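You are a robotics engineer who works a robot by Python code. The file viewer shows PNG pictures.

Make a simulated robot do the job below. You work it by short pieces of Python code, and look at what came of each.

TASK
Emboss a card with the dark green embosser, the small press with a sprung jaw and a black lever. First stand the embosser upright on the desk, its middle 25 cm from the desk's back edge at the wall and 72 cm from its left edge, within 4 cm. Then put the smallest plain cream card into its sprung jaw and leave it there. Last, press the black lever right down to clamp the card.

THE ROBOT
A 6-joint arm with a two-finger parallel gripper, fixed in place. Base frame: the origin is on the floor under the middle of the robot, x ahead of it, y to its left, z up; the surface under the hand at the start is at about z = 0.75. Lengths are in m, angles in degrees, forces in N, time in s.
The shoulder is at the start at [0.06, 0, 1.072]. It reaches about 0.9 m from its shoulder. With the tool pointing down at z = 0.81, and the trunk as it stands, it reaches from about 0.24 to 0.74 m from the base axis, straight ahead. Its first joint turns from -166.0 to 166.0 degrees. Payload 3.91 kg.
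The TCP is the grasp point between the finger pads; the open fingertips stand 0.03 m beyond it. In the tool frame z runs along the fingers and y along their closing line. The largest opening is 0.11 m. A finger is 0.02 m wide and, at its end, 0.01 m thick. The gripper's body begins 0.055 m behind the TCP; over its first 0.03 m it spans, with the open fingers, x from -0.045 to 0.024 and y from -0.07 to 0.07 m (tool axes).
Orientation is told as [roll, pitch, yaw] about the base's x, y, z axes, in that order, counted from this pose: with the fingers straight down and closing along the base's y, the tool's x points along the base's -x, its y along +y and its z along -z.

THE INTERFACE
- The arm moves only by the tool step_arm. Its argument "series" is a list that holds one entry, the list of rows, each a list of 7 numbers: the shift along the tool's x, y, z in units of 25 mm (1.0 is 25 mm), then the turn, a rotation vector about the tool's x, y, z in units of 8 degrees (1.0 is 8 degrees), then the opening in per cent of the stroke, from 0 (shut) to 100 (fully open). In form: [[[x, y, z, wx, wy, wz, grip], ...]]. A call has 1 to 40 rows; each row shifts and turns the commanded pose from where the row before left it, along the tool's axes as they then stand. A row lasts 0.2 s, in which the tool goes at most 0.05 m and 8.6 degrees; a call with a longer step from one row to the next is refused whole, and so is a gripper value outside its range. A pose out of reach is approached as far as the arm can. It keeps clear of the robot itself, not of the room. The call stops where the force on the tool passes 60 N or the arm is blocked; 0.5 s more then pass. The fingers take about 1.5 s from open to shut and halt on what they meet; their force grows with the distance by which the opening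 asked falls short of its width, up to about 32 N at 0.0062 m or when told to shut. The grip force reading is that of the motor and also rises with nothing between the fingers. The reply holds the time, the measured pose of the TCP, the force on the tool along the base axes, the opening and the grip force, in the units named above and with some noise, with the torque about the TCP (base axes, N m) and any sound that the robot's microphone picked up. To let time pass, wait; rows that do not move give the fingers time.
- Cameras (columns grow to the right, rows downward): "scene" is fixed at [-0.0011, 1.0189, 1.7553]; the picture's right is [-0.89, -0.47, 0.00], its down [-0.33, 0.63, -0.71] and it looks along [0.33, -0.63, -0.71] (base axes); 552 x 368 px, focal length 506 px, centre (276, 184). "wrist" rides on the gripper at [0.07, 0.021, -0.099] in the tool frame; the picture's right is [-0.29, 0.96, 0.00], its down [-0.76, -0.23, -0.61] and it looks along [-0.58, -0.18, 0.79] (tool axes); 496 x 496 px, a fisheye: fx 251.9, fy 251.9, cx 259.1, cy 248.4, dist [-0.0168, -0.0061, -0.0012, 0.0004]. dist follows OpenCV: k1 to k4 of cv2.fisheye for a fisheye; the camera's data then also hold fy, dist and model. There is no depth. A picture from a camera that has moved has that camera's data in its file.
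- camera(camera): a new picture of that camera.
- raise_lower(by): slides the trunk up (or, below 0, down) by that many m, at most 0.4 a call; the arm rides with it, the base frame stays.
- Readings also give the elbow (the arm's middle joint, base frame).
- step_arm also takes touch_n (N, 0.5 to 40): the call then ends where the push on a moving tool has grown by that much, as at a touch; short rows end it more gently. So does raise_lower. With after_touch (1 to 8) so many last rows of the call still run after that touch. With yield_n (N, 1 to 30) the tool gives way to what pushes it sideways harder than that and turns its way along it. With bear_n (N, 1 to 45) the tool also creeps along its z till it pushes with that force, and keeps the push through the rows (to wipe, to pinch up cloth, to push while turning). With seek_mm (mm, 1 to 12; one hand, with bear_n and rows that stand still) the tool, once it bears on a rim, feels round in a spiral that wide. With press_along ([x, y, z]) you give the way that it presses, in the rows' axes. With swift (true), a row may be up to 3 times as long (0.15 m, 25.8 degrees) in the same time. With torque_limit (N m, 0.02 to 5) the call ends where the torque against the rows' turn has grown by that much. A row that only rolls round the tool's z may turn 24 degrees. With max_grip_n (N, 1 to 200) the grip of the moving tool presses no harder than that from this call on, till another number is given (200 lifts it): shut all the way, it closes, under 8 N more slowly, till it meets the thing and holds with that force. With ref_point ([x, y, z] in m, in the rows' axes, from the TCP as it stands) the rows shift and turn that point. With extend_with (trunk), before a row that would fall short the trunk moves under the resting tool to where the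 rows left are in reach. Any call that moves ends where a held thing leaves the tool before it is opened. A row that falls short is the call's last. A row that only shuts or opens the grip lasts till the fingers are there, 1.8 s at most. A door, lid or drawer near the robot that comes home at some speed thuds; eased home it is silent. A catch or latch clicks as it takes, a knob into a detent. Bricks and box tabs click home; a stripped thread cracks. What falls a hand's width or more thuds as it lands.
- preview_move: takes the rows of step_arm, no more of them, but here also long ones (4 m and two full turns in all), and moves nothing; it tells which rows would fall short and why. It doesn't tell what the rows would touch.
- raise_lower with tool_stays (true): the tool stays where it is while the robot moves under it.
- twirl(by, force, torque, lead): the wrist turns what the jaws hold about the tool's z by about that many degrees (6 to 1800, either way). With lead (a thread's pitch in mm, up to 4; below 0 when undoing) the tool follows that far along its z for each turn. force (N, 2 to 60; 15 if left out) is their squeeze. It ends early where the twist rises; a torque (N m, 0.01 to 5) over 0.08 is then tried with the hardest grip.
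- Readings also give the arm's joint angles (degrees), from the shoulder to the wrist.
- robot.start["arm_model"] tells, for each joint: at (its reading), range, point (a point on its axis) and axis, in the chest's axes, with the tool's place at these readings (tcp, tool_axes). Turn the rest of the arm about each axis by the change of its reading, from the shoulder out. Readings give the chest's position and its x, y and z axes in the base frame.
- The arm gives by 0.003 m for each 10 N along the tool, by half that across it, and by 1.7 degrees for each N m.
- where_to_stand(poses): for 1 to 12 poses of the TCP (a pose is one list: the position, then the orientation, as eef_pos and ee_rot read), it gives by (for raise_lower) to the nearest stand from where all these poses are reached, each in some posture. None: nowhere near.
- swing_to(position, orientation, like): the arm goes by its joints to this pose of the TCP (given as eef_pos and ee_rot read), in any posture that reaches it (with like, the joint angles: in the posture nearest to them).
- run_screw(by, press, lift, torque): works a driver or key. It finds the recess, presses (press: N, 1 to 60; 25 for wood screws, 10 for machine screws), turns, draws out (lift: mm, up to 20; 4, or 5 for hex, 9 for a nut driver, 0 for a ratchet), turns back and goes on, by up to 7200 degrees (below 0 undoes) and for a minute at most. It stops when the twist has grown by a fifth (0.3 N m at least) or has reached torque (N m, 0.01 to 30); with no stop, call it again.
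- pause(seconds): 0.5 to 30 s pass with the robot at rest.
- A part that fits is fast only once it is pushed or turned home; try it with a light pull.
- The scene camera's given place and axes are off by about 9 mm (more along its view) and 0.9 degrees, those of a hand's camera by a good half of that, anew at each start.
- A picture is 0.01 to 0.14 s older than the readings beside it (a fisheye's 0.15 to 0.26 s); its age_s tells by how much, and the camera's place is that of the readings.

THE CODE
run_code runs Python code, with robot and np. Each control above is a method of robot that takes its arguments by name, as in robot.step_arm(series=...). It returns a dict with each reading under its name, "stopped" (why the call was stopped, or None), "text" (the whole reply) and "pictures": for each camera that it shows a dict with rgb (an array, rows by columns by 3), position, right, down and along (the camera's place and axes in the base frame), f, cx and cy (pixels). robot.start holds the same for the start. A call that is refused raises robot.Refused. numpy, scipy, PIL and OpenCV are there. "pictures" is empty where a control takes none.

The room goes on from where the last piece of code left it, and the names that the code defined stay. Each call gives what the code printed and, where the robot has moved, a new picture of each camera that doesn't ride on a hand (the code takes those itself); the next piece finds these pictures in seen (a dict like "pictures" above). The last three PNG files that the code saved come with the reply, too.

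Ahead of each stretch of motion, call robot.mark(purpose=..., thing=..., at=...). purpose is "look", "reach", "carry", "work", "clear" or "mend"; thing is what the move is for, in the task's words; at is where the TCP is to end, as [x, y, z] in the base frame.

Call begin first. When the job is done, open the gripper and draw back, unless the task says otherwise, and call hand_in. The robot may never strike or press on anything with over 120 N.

Request:
begin()

```text
The code runs in /workdir/runs/start0.
time: 0.0
eef_pos: [0.3706, 0.2883, 1.0825]
ee_rot: [-0.1, 0.0, 0.0]
contact_force: [-1.0, -0.1, 0.5]
wrist_torque: [-0.02, 0.02, -0.03]
gripper_width: 0.1099
grip_force: 0.2
joint angles: [-42.8, 22.9, 0.0, 85.2, 0.0, 71.9, 42.8]
elbow: [0.1457, 0.0753, 1.4198]
trunk travel left (down, up): [-0.512, 0.078]
chest position: [-0.0001, 0.0013, 1.0721]
chest axes: [[1.0, -0.0002, -0.0004], [0.0002, 1.0, -0.0011], [0.0004, 0.0011, 1.0]]
at 0 s; pictures: scene
```

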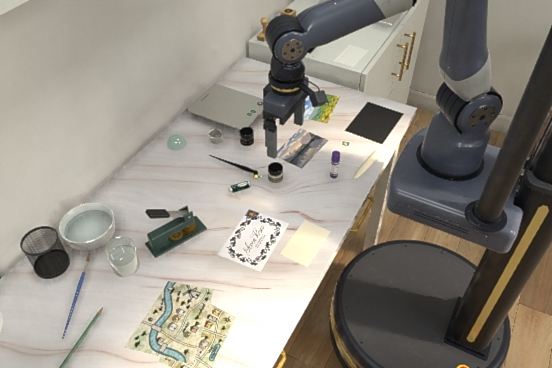

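```python
from PIL import Image
import cv2, json
print({k:v for k,v in robot.start.items() if k not in('pictures',)})
s=robot.camera(camera='scene'); w=robot.camera(camera='wrist')
S=s['pictures']['scene']; W=w['pictures']['wrist']
print({k:v for k,v in S.items() if k!='rgb'}); print({k:v for k,v in W.items() if k!='rgb'})
Image.fromarray(S['rgb']).resize((552*3,368*3),Image.LANCZOS).save('s0.png')
Image.fromarray(W['rgb']).resize((496*2,496*2),Image.LANCZOS).save('w0.png')
```

```text
{'stopped': None, 'text': 'time: 0.0\neef_pos: [0.3706, 0.2883, 1.0825]\nee_rot: [-0.1, 0.0, 0.0]\ncontact_force: [-1.0, -0.1, 0.5]\nwrist_torque: [-0.02, 0.02, -0.03]\ngripper_width: 0.1099\ngrip_force: 0.2\njoint angles: [-42.8, 22.9, 0.0, 85.2, 0.0, 71.9, 42.8]\nelbow: [0.1457, 0.0753, 1.4198]\ntrunk travel left (down, up): [-0.512, 0.078]\nchest position: [-0.0001, 0.0013, 1.0721]\nchest axes: [[1.0, -0.0002, -0.0004], [0.0002, 1.0, -0.0011], [0.0004, 0.0011, 1.0]]', 'time': 0.0, 'eef_pos': [0.3706, 0.2883, 1.0825], 'ee_rot': [-0.1, 0.0, 0.0], 'contact_force': [-1.0, -0.1, 0.5], 'wrist_torque': [-0.02, 0.02, -0.03], 'gripper_width': 0.1099, 'grip_force': 0.2, 'joint angles': [-42.8, 22.9, 0.0, 85.2, 0.0, 71.9, 42.8], 'elbow': [0.1457, 0.0753, 1.4198], 'trunk travel left (down, up)': [-0.512, 0.078], 'chest position': [-0.0001, 0.0013, 1.0721], 'chest axes': [[1.0, -0.0002, -0.0004], [0.0002, 1.0, -0.0011], [0.0004, 0.0011, 1.0]], 'arm_model': {'at': [-42.77, 22.85, 0.0, 85.22, 0.0, 71.93, 42.78], 'range': [[-164.0, 164.0], [-84.0, 118.0], [0.0, 0.0], [2.0, 152.0], [-164.0, 164.0], [-115.0, 115.0], [-172.0, 172.0]], 'point': [[0.0597, -0.001, -0.1654], [0.0596, -0.0011, 0.0002], [0.0907, 0.0276, 0.1009], [0.143, 0.0757, 0.3474], [0.2112, 0.1389, 0.2856], [0.3707, 0.2864, 0.2149], [0.3707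, 0.2865, 0.1449]], 'axis': [[0.0004, 0.0011, -1.0], [-0.679, 0.7341, 0.0005], [0.0, 0.0, 0.0], [-0.679, 0.7341, 0.0005], [0.698, 0.6458, -0.3093], [-0.679, 0.7341, 0.0005], [0.0005, 0.0011, -1.0]], 'slides': [False, False, False, False, False, False, False], 'tcp': [0.3708, 0.2866, 0.0099], 'tool_axes': [[-1.0, 0.0002, -0.0005], [0.0002, 1.0, 0.0011], [0.0005, 0.0011, -1.0]]}}
{'position': array([-1.1000e-03,  1.0189e+00,  1.7553e+00]), 'right': array([-0.885 , -0.4656,  0.    ]), 'down': array([-0.3295,  0.6263, -0.7065]), 'along': array([ 0.329 , -0.6253, -0.7077]), 'f': 505.5, 'cx': 276.0, 'cy': 184.0, 'age_s': 0.016}
{'position': array([0.3001, 0.3104, 1.1809]), 'right': array([ 2.905e-01,  9.569e-01, -9.000e-04]), 'down': array([ 0.761 , -0.2305,  0.6065]), 'along': array([ 0.5801, -0.1769, -0.7951]), 'f': 251.9, 'cx': 259.1, 'cy': 248.4, 'fy': 251.9, 'dist': array([-0.0168, -0.0061, -0.0012,  0.0004]), 'model': 'fisheye', 'age_s': 0.205}
at 0 s; pictures: s0.png, w0.png
```

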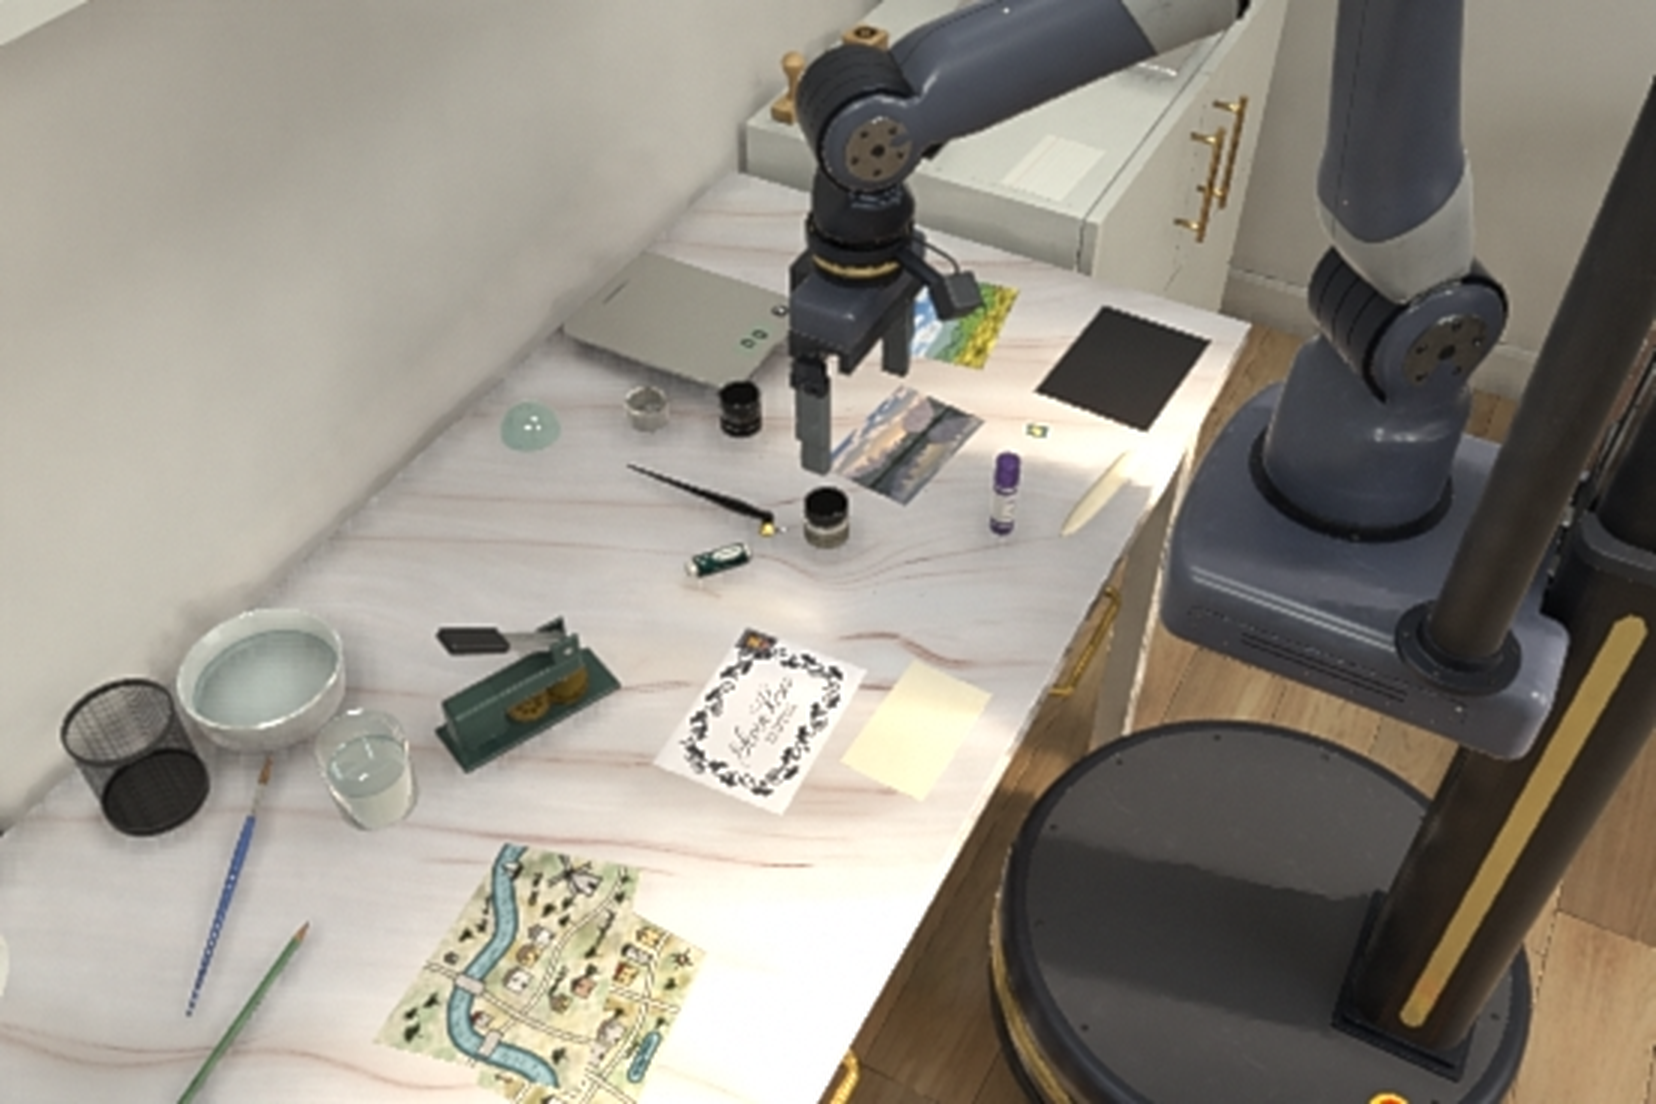

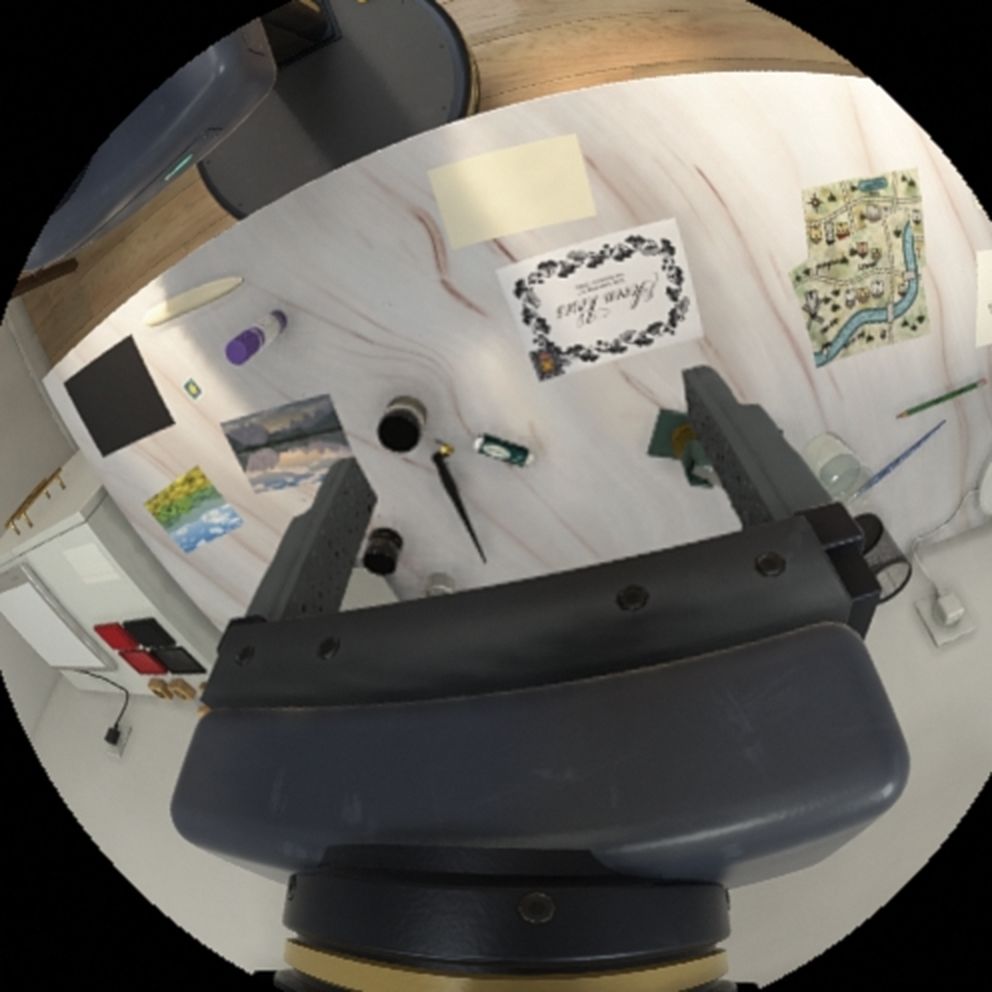

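```python
from scipy.spatial.transform import Rotation as Rot
def proj(C,P):
    P=np.asarray(P,float); d=P-C['position']
    x=d@C['right']; y=d@C['down']; z=d@C['along']
    if C.get('model')=='fisheye':
        r=np.hypot(x,y); th=np.arctan2(r,z); k=C['dist']
        td=th*(1+k[0]*th**2+k[1]*th**4+k[2]*th**6+k[3]*th**8)
        s=td/np.maximum(r,1e-9)
        u=C['cx']+C['f']*x*s; v=C['cy']+C['fy']*y*s
        u=np.where(th>1.5,-1e4,u)
        return np.stack([u,v],-1)
    u=np.where(z>0,C['cx']+C['f']*x/z,-1e4)
    return np.stack([u,C['cy']+C['f']*y/z],-1)
def ray(C,u,v):
    a=(u-C['cx'])/C['f']; b=(v-C['cy'])/C.get('fy',C['f'])
    if C.get('model')=='fisheye':
        td=np.hypot(a,b); th=td; k=C['dist']
        for i in range(30): th=td/(1+k[0]*th**2+k[1]*th**4+k[2]*th**6+k[3]*th**8)
        s=np.sin(th)/max(td,1e-9); d=C['right']*a*s+C['down']*b*s+C['along']*np.cos(th)
    else: d=C['right']*a+C['down']*b+C['along']
    return d/np.linalg.norm(d)
def hit(C,u,v,z=0.75):
    d=ray(C,u,v); return C['position']+d*(z-C['position'][2])/d[2]
def tri(obs):
    A=np.zeros((3,3)); b=np.zeros(3)
    for C,u,v in obs:
        d=ray(C,u,v); M=np.eye(3)-np.outer(d,d); A+=M; b+=M@C['position']
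    P=np.linalg.solve(A,b)
    return P,[np.round(proj(C,P)-[u,v],1) for C,u,v in obs]
def ortho(C,x0,x1,y0,y1,z=0.75,res=0.001,name=None,grid=0.1):
    xs=np.arange(x1,x0,-res); ys=np.arange(y1,y0,-res)
    X,Y=np.meshgrid(xs,ys,indexing='ij')
    uv=proj(C,np.stack([X,Y,np.full_like(X,z)],-1)).astype(np.float32)
    im=cv2.remap(C['rgb'],uv[...,0],uv[...,1],cv2.INTER_CUBIC)
    if grid:
        for x in np.arange(np.ceil(x0/grid)*grid,x1,grid):
            r=int(round((x1-x)/res)); im[r:r+1,::6]=(255,0,0); cv2.putText(im,'%.2f'%x,(2,r-2),0,0.45,(255,0,0),1)
        for y in np.arange(np.ceil(y0/grid)*grid,y1,grid):
            c=int(round((y1-y)/res)); im[::6,c:c+1]=(255,0,0); cv2.putText(im,'%.2f'%y,(c+2,14),0,0.45,(255,0,0),1)
    if name: Image.fromarray(im).save(name)
    return im
def crop(C,u0,v0,u1,v1,k,name):
    Image.fromarray(C['rgb'][v0:v1,u0:u1]).resize(((u1-u0)*k,(v1-v0)*k),Image.BICUBIC).save(name)
def snap(cam,n=6):
    L=[robot.camera(camera=cam)['pictures'][cam] for i in range(n)]
    C=dict(L[-1]); C['rgb']=np.mean([l['rgb'].astype(float) for l in L],0).round().astype(np.uint8)
    for k in('position','right','down','along'): C[k]=np.mean([l[k] for l in L],0)
    return C
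S0=snap('scene'); W0=snap('wrist')
ortho(S0,0.1,1.1,-0.7,1.1,res=0.0012,name='os.png'); ortho(W0,0.1,1.1,-0.7,1.1,res=0.0012,name='ow.png')
crop(S0,130,190,220,270,12,'c.png')
```

```text
at 0 s; pictures: os.png, ow.png, c.png
```

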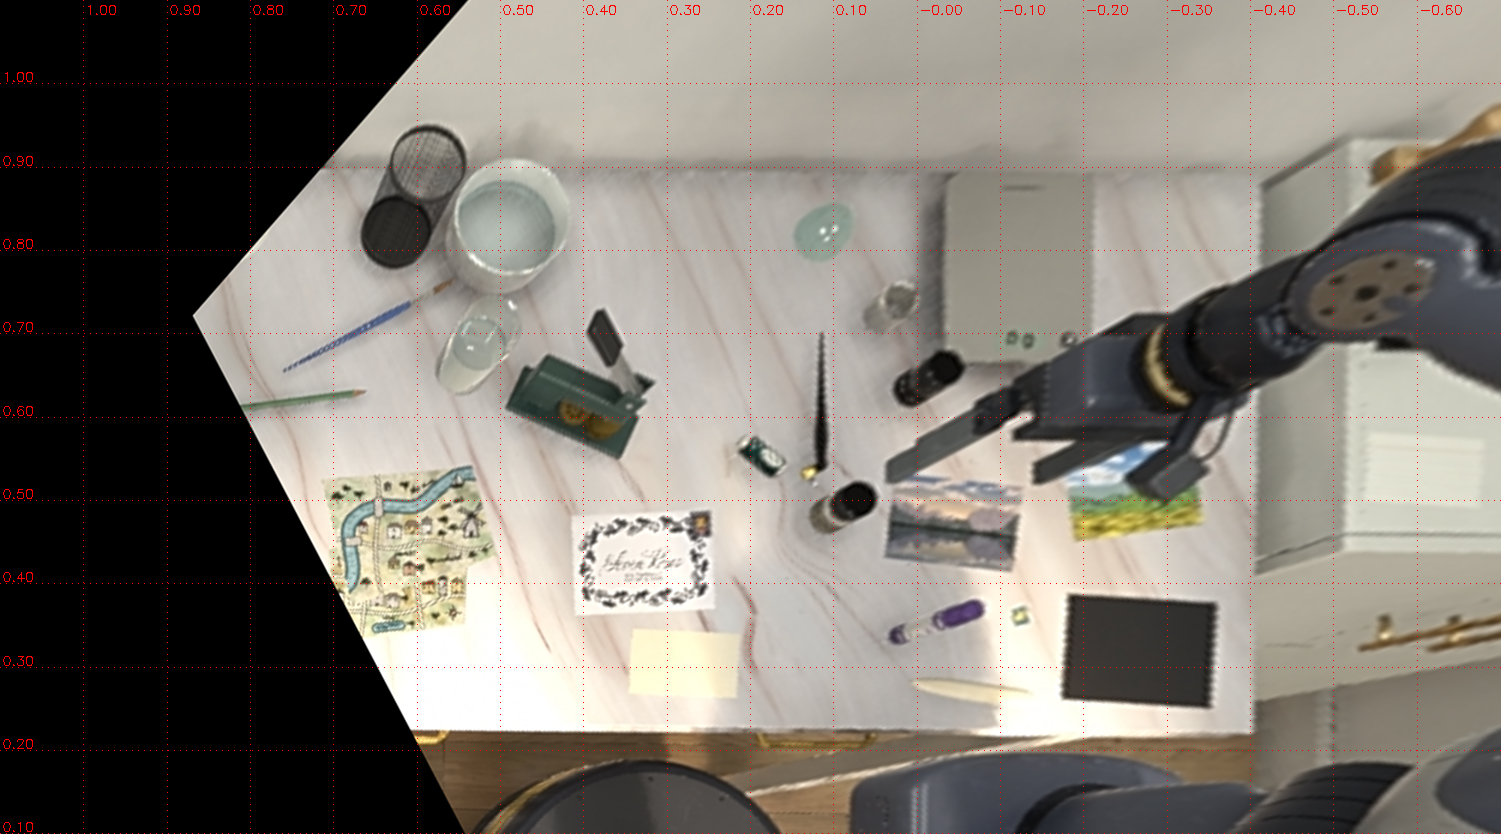

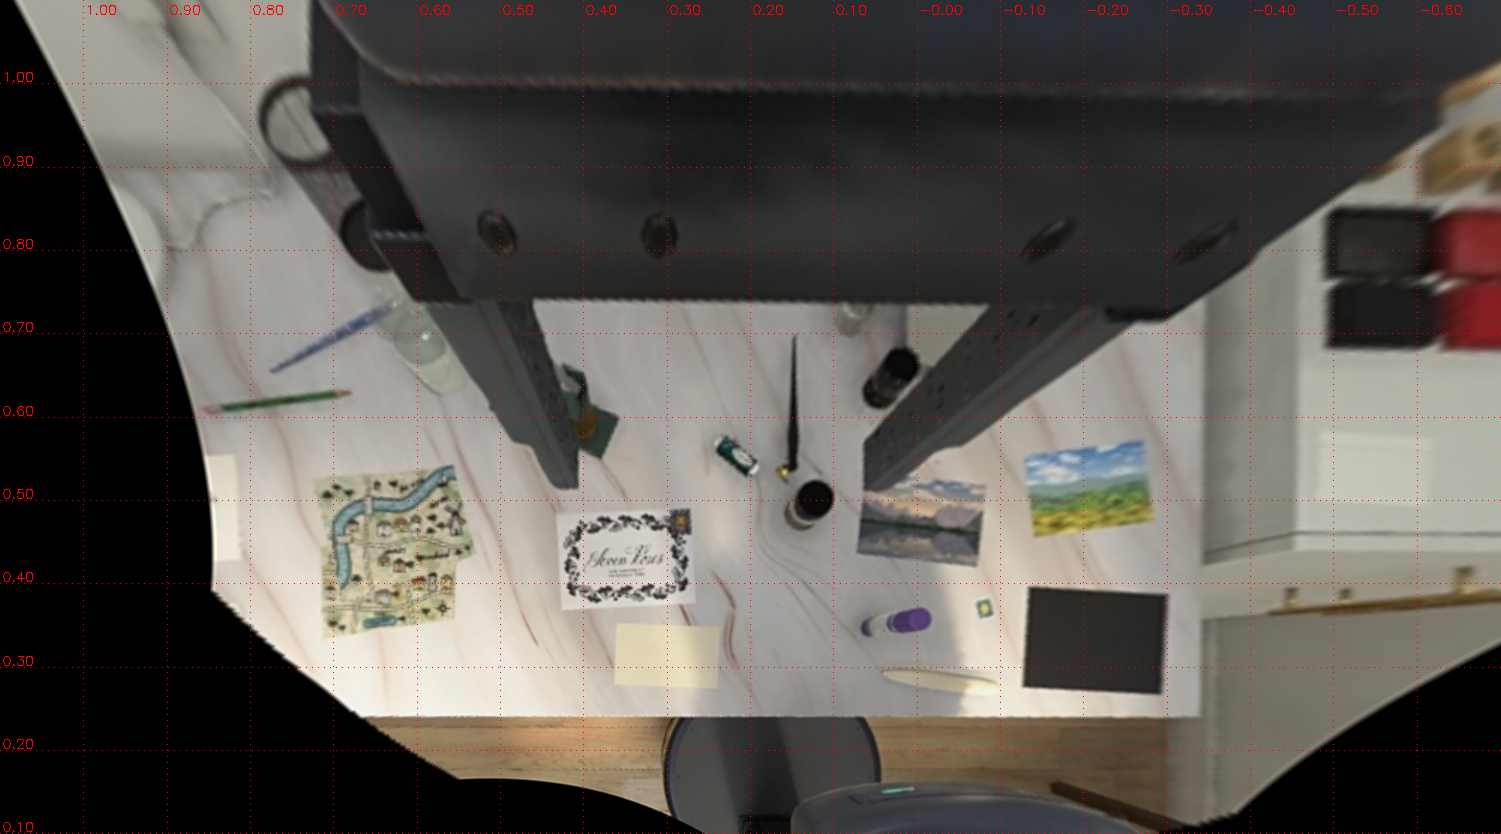

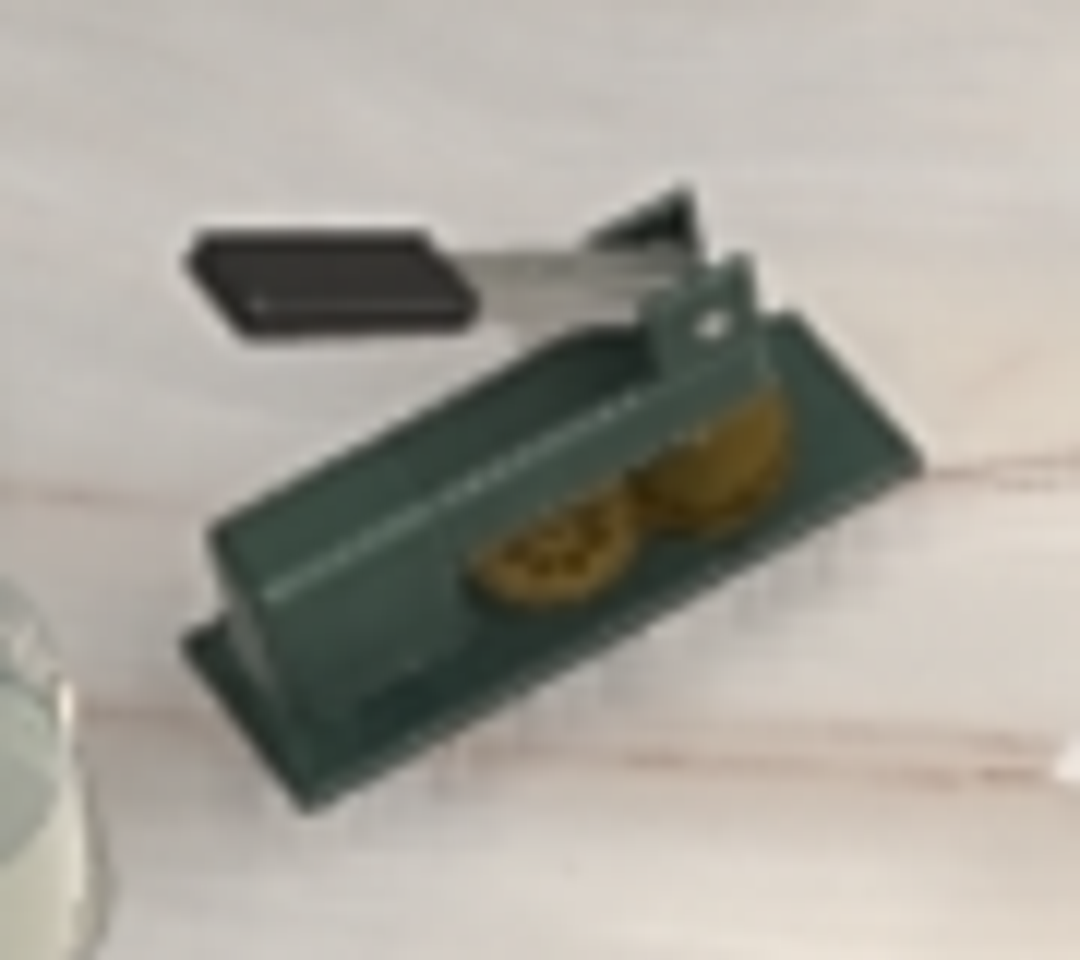

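```python
R0=np.diag([-1.,1,-1])
def Rm(rpy): return Rot.from_euler('xyz',rpy,degrees=True).as_matrix()@R0
def rpy_of(R): return Rot.from_matrix(R@R0.T).as_euler('xyz',degrees=True)
p0=np.array(w['eef_pos']); Rs=Rm(w['ee_rot'])
camT={'position':Rs.T@(W0['position']-p0),**{k:Rs.T@W0[k] for k in('right','down','along')}}
print(camT)
def cam_at(p,rpy):
    R=Rm(rpy); C={k:v for k,v in W0.items()}
    C['position']=np.array(p)+R@camT['position']
    for k in('right','down','along'): C[k]=R@camT[k]
    return C
ims=[]
for p,r in [((0.52,0.46,1.08),(0,0,30)),((0.56,0.50,1.08),(0,0,45)),((0.58,0.46,1.05),(0,-15,67)),((0.55,0.46,1.05),(0,-20,67))]:
    ims.append(ortho(cam_at(p,r),0.2,1.0,0.0,1.4,res=0.002,grid=0.2))
Image.fromarray(np.vstack([np.hstack(ims[:2]),np.hstack(ims[2:])])).save('v.png')
```

```text
Traceback (most recent call last):
  File "code3", line 5, in <module>
    p0=np.array(w['eef_pos']); Rs=Rm(w['ee_rot'])
                ~^^^^^^^^^^^
KeyError: 'eef_pos'
at 0 s; pictures: none, as the robot has not moved
```

```python
print(w.keys())
p0=np.array(robot.start['eef_pos']); Rs=Rm(robot.start['ee_rot'])
camT={'position':Rs.T@(W0['position']-p0),**{k:Rs.T@W0[k] for k in('right','down','along')}}
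print(camT)
def cam_at(p,rpy):
    R=Rm(rpy); C={k:v for k,v in W0.items()}
    C['position']=np.array(p)+R@camT['position']
    for k in('right','down','along'): C[k]=R@camT[k]
    return C
ims=[]
for p,r in [((0.52,0.46,1.08),(0,0,30)),((0.56,0.50,1.08),(0,0,45)),((0.58,0.46,1.05),(0,-15,67)),((0.55,0.46,1.05),(0,-20,67))]:
    ims.append(ortho(cam_at(p,r),0.2,1.0,0.0,1.4,res=0.002,grid=0.2))
Image.fromarray(np.vstack([np.hstack(ims[:2]),np.hstack(ims[2:])])).save('v.png')
```

```text
dict_keys(['stopped', 'text', 'taken', 'pictures'])
{'position': array([ 0.0705    ,  0.02192823, -0.09843842]), 'right': array([-2.90500000e-01,  9.56900113e-01, -7.70106084e-04]), 'down': array([-0.761     , -0.23155819, -0.60609678]), 'along': array([-0.5801    , -0.17551202,  0.79540754])}
at 0 s; pictures: v.png
```

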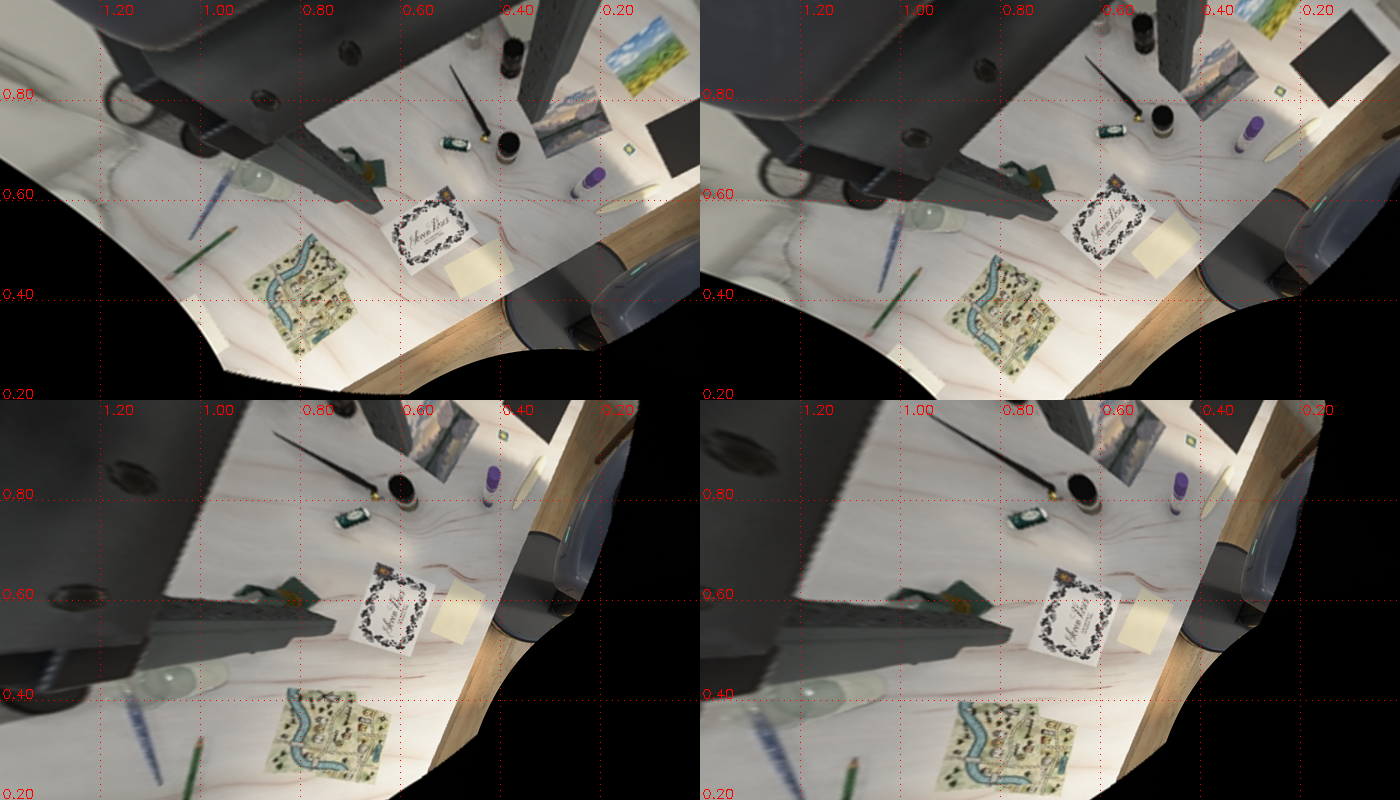

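```python
from scipy.spatial.transform import Slerp
from scipy.interpolate import CubicSpline, PchipInterpolator
st={'p':p0.copy(),'R':Rs.copy(),'g':100.}
def upd(r):
    st['p']=np.array(r['eef_pos']); st['R']=Rm(r['ee_rot']); st['r']=r
def show(r):
    print({k:r.get(k) for k in('stopped','time','eef_pos','ee_rot','contact_force','wrist_torque','gripper_width','grip_force','joint angles','chest position')})
    ex=[l for l in r['text'].split('\n') if l.split(':')[0] not in r]
    if ex: print(ex)
    for k in r:
        if 'sound' in k: print(k,r[k])
def rows_from(poses,p=None,R=None):
    p=st['p'] if p is None else p; R=st['R'] if R is None else R
    rows=[]
    for q,Q,g in poses:
        d=R.T@(q-p)/0.025; wv=Rot.from_matrix(R.T@Q).as_rotvec(degrees=True)/8
        rows.append([float(x) for x in (*d,*wv,g)]); p,R=q,Q
    return rows
def path(wps,v=0.03,wmax=6.,g=None,nmin=2,ease=True):
    # wps: list of (pos,rpy or R[,grip]); smooth path through them
    P=[st['p']]+[np.array(x[0],float) for x in wps]
    Rr=[st['R']]+[(Rm(x[1]) if np.ndim(x[1])==1 else x[1]) for x in wps]
    G=[st['g']]
    for x in wps: G.append(x[2] if len(x)>2 else G[-1])
    t=[0]
    for i in range(len(wps)):
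        t.append(t[-1]+max(np.linalg.norm(P[i+1]-P[i])/v,np.degrees(Rot.from_matrix(Rr[i].T@Rr[i+1]).magnitude())/wmax,1e-3))
    f=PchipInterpolator(t,np.array(P)); sl=Slerp(t,Rot.from_matrix(Rr))
    n=max(nmin,int(np.ceil(t[-1]+(2 if ease else 0))))
    wt=np.ones(n)
    if ease and n>=4: wt[0]=wt[-1]=.33; wt[1]=wt[-2]=.7
    s=np.minimum(np.cumsum(wt)/wt.sum()*t[-1],t[-1])
    return [(f(x),sl(x).as_matrix(),float(np.interp(x,t,G))) for x in s]
def go(wps,v=0.03,wmax=6.,nmin=2,ease=True,**kw):
    ps=path(wps,v,wmax,nmin=nmin,ease=ease); r=robot.step_arm(series=[rows_from(ps)],**kw); upd(r); st['g']=ps[-1][2]; show(r); return r
def prev(wps,v=0.03,wmax=6.):
    ps=path(wps,v,wmax); r=robot.preview_move(series=[rows_from(ps)]); print(len(ps),r['text'])
prev([((0.53,0.42,1.04),(0,-10,52))])
im=ortho(cam_at((0.53,0.42,1.04),(0,-10,52)),0.2,1.0,0.0,1.4,res=0.002,grid=0.2,name='v.png')
```

```text
11 every row is in reach
at 0 s; pictures: scene, v.png
```

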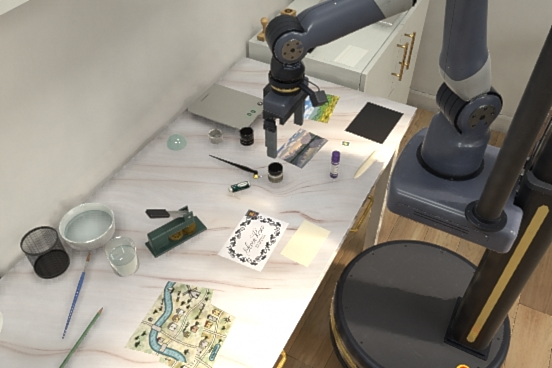

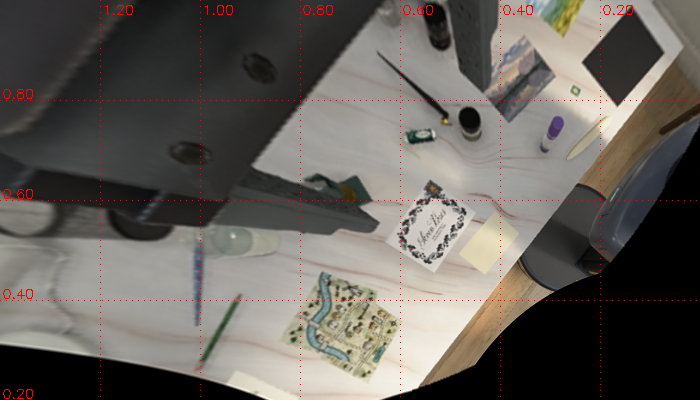

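```python
robot.mark(purpose='reach',thing='dark green embosser',at=[0.52,0.38,1.03])
r=go([((0.52,0.38,1.03),(0,-10,50))])
W1=snap('wrist'); W1['pose']=(st['p'].copy(),st['R'].copy()); W0['pose']=(p0,Rs)
S1=snap('scene')
crop(W1,0,0,496,496,2,'w.png')
ortho(W1,0.1,1.1,-0.3,1.4,res=0.0012,name='ow.png')
```

```text
{'stopped': None, 'time': 3.2, 'eef_pos': [0.5207, 0.3797, 1.0291], 'ee_rot': [0.3, -10.0, 49.8], 'contact_force': [-0.2, 0.1, -0.1], 'wrist_torque': [0.03, 0.0, 0.01], 'gripper_width': 0.1099, 'grip_force': 0.1, 'joint angles': [-38.7, 46.3, 0.0, 58.2, 2.4, 65.7, -12.1], 'chest position': [0.0003, 0.0016, 1.0721]}
at 3 s; pictures: scene, w.png, ow.png
```

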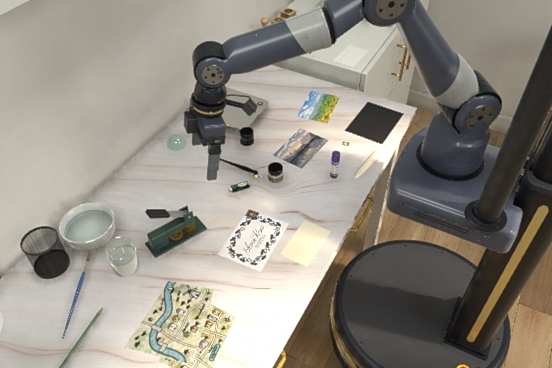

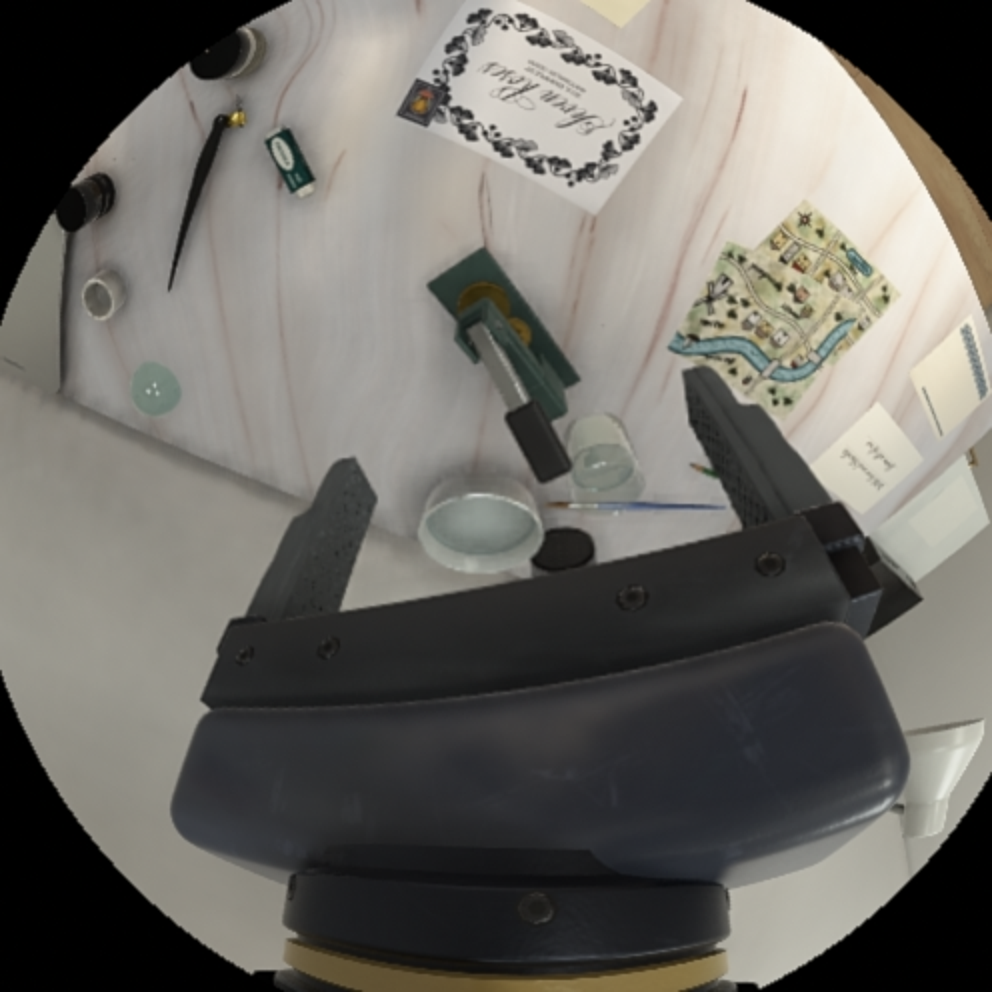

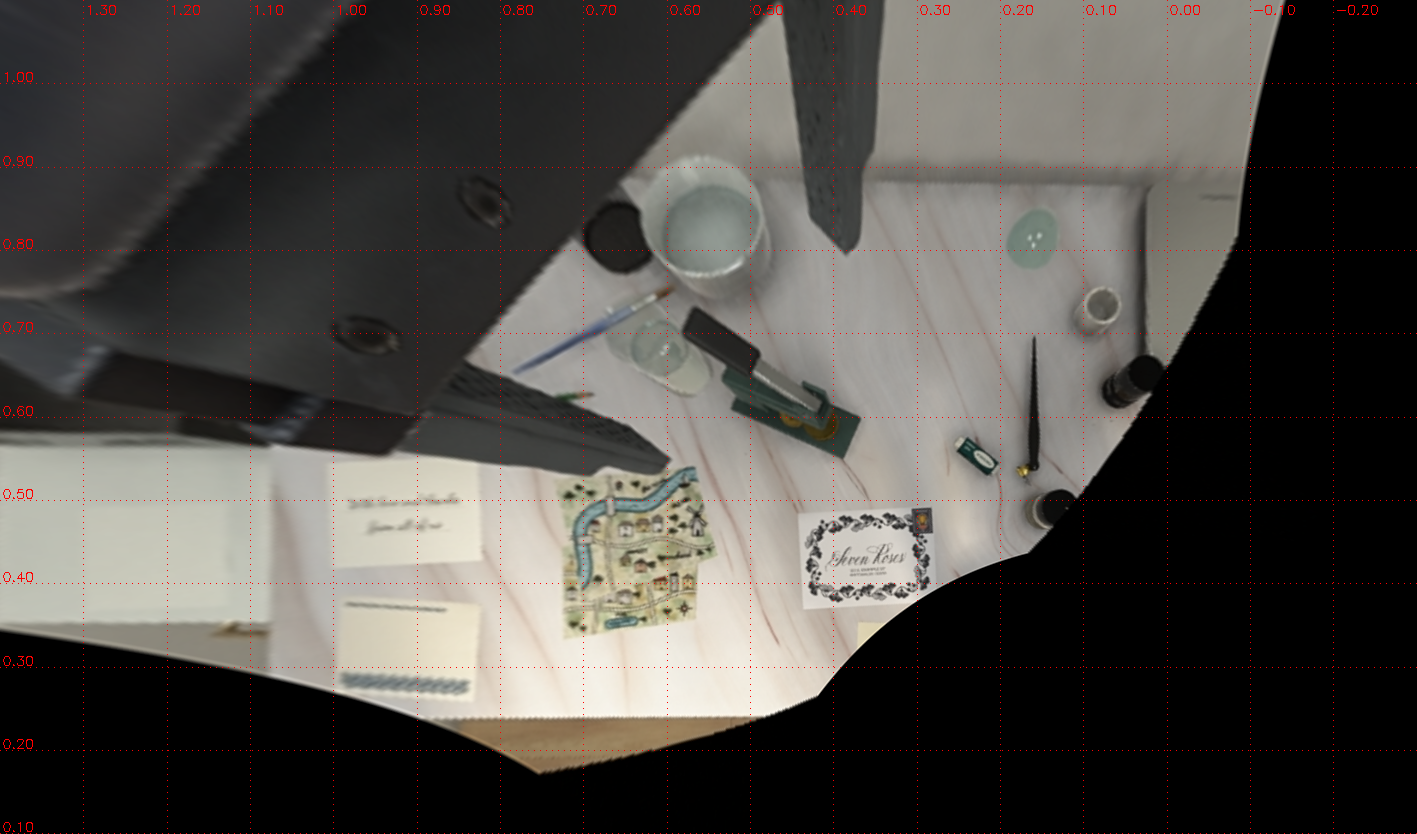

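```python
from scipy.optimize import least_squares
def gray(im): return cv2.cvtColor(im,cv2.COLOR_RGB2GRAY).astype(np.float32)
def match(A,B,x,y,h=0.02,sr=0.05,z=0.75,res=0.0005):
    a=gray(ortho(A,x-h,x+h,y-h,y+h,z,res,grid=0)); b=gray(ortho(B,x-h-sr,x+h+sr,y-h-sr,y+h+sr,z,res,grid=0))
    a=cv2.GaussianBlur(a,(0,0),1.5); b=cv2.GaussianBlur(b,(0,0),1.5)
    m=cv2.matchTemplate(b,a,cv2.TM_CCOEFF_NORMED); _,sc,_,(c,r_)=cv2.minMaxLoc(m)
    dx=sr-r_*res; dy=sr-c*res
    return sc,dx,dy,proj(A,[x,y,z]),proj(B,[x+dx,y+dy,z])
cams={'S':S1,'W0':W0,'W1':W1}
M=[]
def addm(a,b,pts,thr=0.75,src=None,**kw):
    src=src or cams
    for x,y in pts:
        sc,dx,dy,ua,ub=match(src[a],src[b],x,y,**kw)
        print(a,b,(x,y),round(sc,2),round(dx,4),round(dy,4))
        if sc>thr: M.append((a,ua,b,ub))
env=[(0.47,0.29),(0.39,0.29),(0.385,0.41),(0.47,0.415),(0.43,0.35)]
mp=[(0.50,0.69),(0.36,0.65),(0.45,0.56),(0.40,0.58),(0.50,0.60),(0.43,0.68)]
addm('W0','S',env+mp+[(0.35,0.362),(0.278,0.24),(0.345,0.24),(0.445,0.06),(0.43,-0.06),(0.39,-0.135),(0.278,-0.128),(0.27,-0.292),(0.385,-0.30),(0.47,-0.145),(0.555,-0.26),(0.66,0.77)],sr=0.07)
addm('W0','W1',[env[0]]+env[2:]+mp,sr=0.03)
```

```text
W0 S (0.47, 0.29) 0.95 -0.0025 -0.0235
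W0 S (0.39, 0.29) 0.95 -0.006 -0.022
W0 S (0.385, 0.41) 0.96 -0.0055 -0.018
W0 S (0.47, 0.415) 0.97 -0.0035 -0.019
W0 S (0.43, 0.35) 0.89 -0.0045 -0.021
W0 S (0.5, 0.69) 1.0 -0.062 0.065
W0 S (0.36, 0.65) 1.0 -0.0225 0.052
W0 S (0.45, 0.56) 0.85 -0.0025 -0.016
W0 S (0.4, 0.58) 0.94 -0.0045 -0.012
W0 S (0.5, 0.6) 0.96 -0.0015 -0.0135
W0 S (0.43, 0.68) 1.0 -0.025 0.0575
W0 S (0.35, 0.362) 0.98 -0.0075 -0.019
W0 S (0.278, 0.24) 0.99 -0.0115 -0.0235
W0 S (0.345, 0.24) 0.99 -0.008 -0.024
W0 S (0.445, 0.06) 0.99 -0.005 -0.034
W0 S (0.43, -0.06) 1.0 -0.006 -0.042
W0 S (0.39, -0.135) 1.0 -0.009 -0.0475
W0 S (0.278, -0.128) 1.0 -0.014 -0.0465
W0 S (0.27, -0.292) 1.0 -0.0165 -0.058
W0 S (0.385, -0.3) 1.0 -0.01 -0.059
W0 S (0.47, -0.145) 0.99 -0.0045 -0.048
W0 S (0.555, -0.26) 0.96 0.0005 -0.057
W0 S (0.66, 0.77) 1.0 -0.062 0.069
W0 W1 (0.47, 0.29) 0.98 0.0015 0.01
W0 W1 (0.385, 0.41) 0.99 0.001 0.01
W0 W1 (0.47, 0.415) 0.98 0.0005 0.01
W0 W1 (0.43, 0.35) 0.94 0.001 0.01
W0 W1 (0.5, 0.69) 0.99 -0.0005 0.0095
W0 W1 (0.36, 0.65) 0.99 -0.0005 0.0105
W0 W1 (0.45, 0.56) 0.96 -0.0005 0.01
W0 W1 (0.4, 0.58) 0.98 0.0 0.01
W0 W1 (0.5, 0.6) 0.98 0.0 0.0095
W0 W1 (0.43, 0.68) 0.98 -0.0005 0.0105
at 3 s; pictures: none, as the robot has not moved
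```

```python
crop(W1,200,110,310,250,8,'c.png')
crop(W1,325,170,425,280,9,'f1.png')
crop(W1,110,215,210,325,9,'f2.png')
```

```text
at 3 s; pictures: c.png, f1.png, f2.png
```

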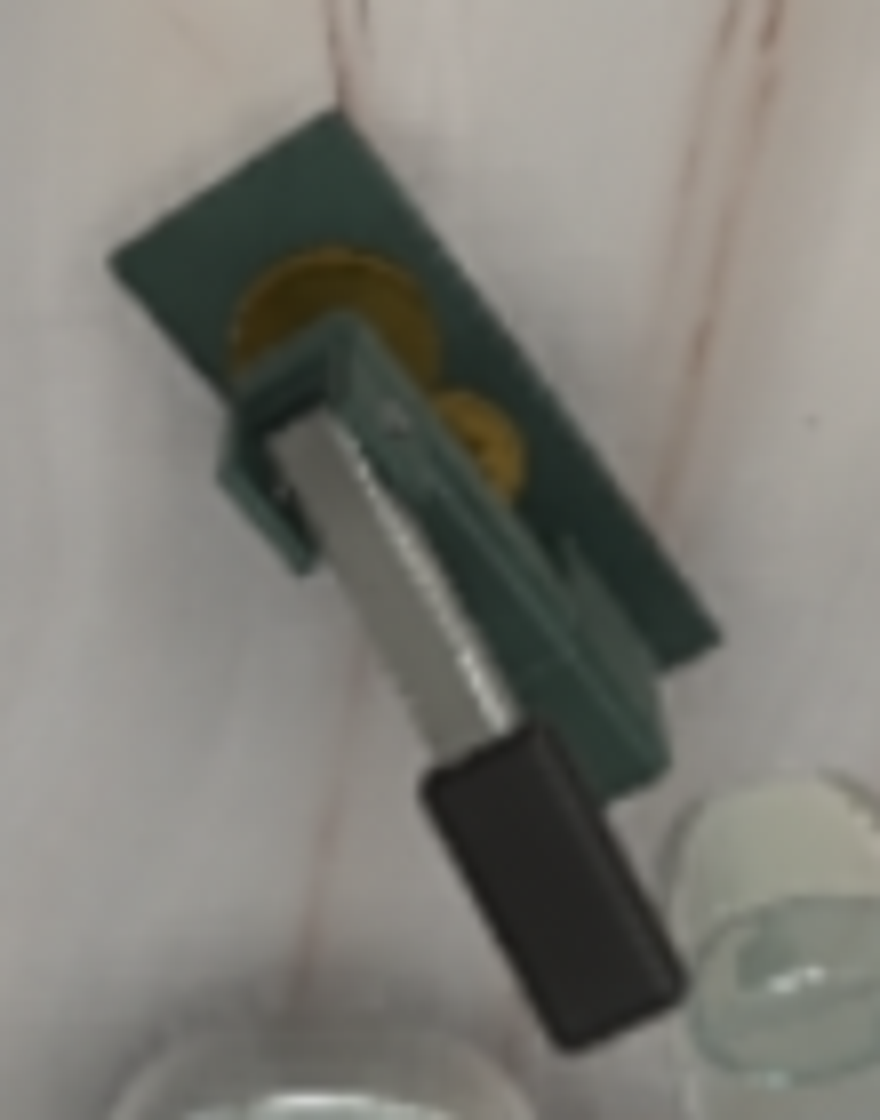

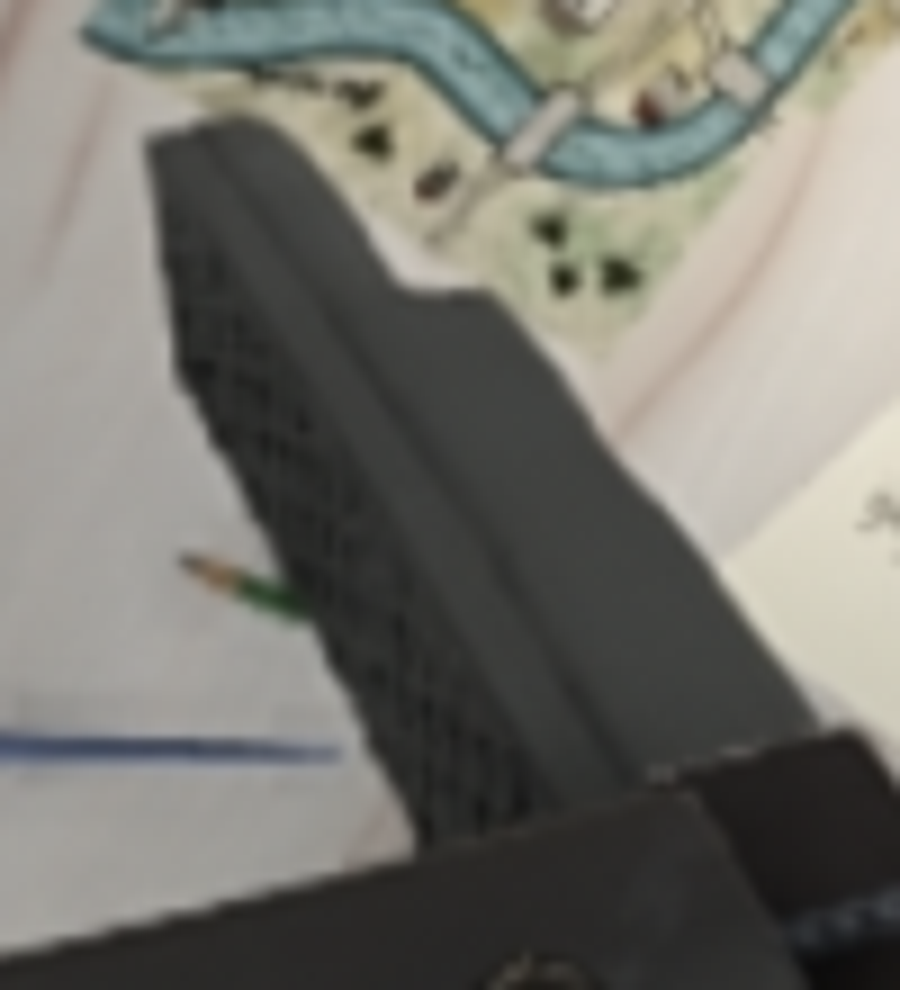

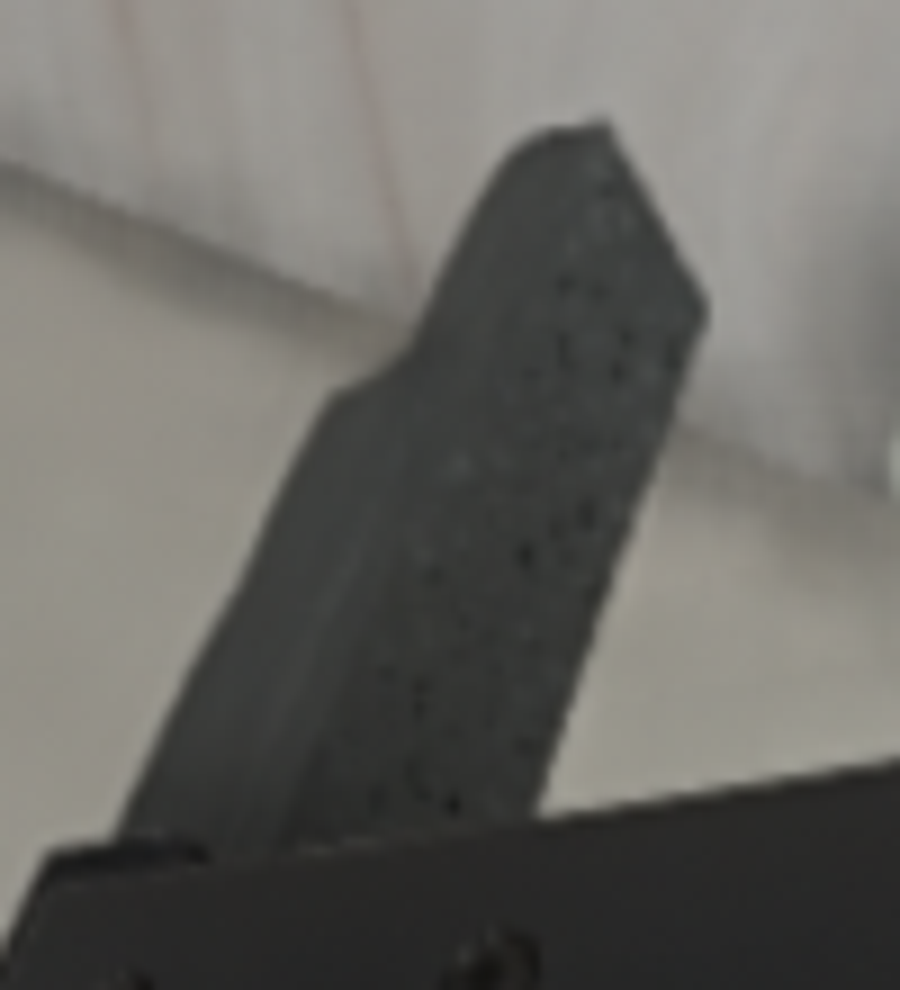

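```python
M=[m for i,m in enumerate(M) if i not in (5,6,10,22)]
FT=[((0.01,0.055,0.03),(340.6,184.8)),((-0.01,0.055,0.03),(344.3,211.5)),((0.01,-0.055,0.03),(176.9,227.5)),((-0.01,-0.055,0.03),(188.6,249.2))]
CT=dict(W0); CT.update(camT)
print([np.round(proj(CT,P)-uv,1) for P,uv in FT])
def adj(C,d):
    A=np.stack([C['right'],C['down'],C['along']],1); U,_,Vt=np.linalg.svd(A); A=U@Vt
    D=dict(C); D['position']=C['position']+A@d[:3]; B=A@Rot.from_rotvec(d[3:6]).as_matrix()
    D['right'],D['down'],D['along']=B.T; return D
def allc(x):
    out={}; i=0
    for k,C in cams.items():
        if k[0]=='S': out[k]=adj(C,x[6:12])
        else: out[k]=adj(adj(C,x[:6]),x[13+6*i:19+6*i]); i+=1
    return out
zprior=[0.75,0.005]
def resid(x):
    cc=allc(x); z=x[12]; r=[]
    for a,ua,b,ub in M:
        P=hit(cc[a],*ua,z+0.0005); r+=list((proj(cc[b],P)-ub)/0.4)
    c=adj(CT,x[:6])
    for P,uv in FT: r+=list((proj(c,P)-uv)/0.7)
    r+=list(x[:3]/0.004)+list(x[3:6]/np.radians(0.4))+list(x[6:9]/np.array([.008,.008,.015]))+list(x[9:12]/np.radians(0.7))+[(z-zprior[0])/zprior[1]]
    e=x[13:].reshape(-1,6); r+=list((e[:,:3]/0.0006).ravel())+list((e[:,3:]/np.radians(0.1)).ravel())
    return np.array(r)
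def calib():
    global X,cc
    n=sum(k[0]=='W' for k in cams); x0=np.zeros(13+6*n); x0[12]=0.75
    o=least_squares(resid,x0,x_scale=0.001,loss='soft_l1'); X=o.x; cc=allc(X)
    sd=np.sqrt(np.diag(np.linalg.inv(o.jac.T@o.jac)))
    print('cost',o.cost,'\nw',X[:3].round(4),np.degrees(X[3:6]).round(2),'sd',sd[:3].round(4),np.degrees(sd[3:6]).round(2),'\ns',X[6:9].round(4),np.degrees(X[9:12]).round(2),'\nz',X[12],sd[12])
    print(np.round(o.fun,1))
calib()
Z=X[12]
ortho(cc['S'],0.1,1.0,-0.5,1.2,z=Z,res=0.0011,name='os.png'); ortho(cc['W1'],0.1,1.0,-0.5,1.2,z=Z,res=0.0011,name='ow.png')
```

```text
[array([ 6. , -6.7]), array([ 6.1, -3.4]), array([-7.1, -1.4]), array([-5.1,  1. ])]
cost 10.78762456394098 
w [ 0.0008  0.0005 -0.0129] [ 0.2  -0.31 -0.57] sd [0.0006 0.0007 0.0008] [0.22 0.2  0.2 ] 
s [0.0018 0.0047 0.0003] [-0.52 -0.56 -0.61] 
z 0.7476466423381727 0.003121613293931107
[ 0.7  0.1  0.5 -0.4  0.1  0.3 -0.6 -0.1 -0.2  0.2 -0.8  2.1  0.3 -0.5
  0.1 -0.  -0.1 -0.1 -0.4 -0.2  0.4 -0.1  0.4 -0.5  0.1 -0.1 -0.6  0.1
 -0.2  0.6 -0.4  0.1 -0.3 -0.2  0.1 -0.1  0.7 -0.   0.5 -0.4 -0.2 -0.4
 -0.5 -0.1 -0.3 -0.   0.5  0.1  0.   0.2 -0.7  0.4  0.1  0.1  0.5 -0.2
 -0.1 -0.1 -0.3 -0.4 -0.2  0.8 -0.2 -0.6  0.7  0.6  0.2  0.1 -3.2  0.5
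 -0.8 -1.4  0.2  0.6  0.  -0.7 -0.8 -0.9 -0.5  0.7  0.1 -0.1 -0.4 -0.4
 -0.3 -0.1  0.1 -0.   0.4 -0.2 -0.2]
at 3 s; pictures: os.png, ow.png
```

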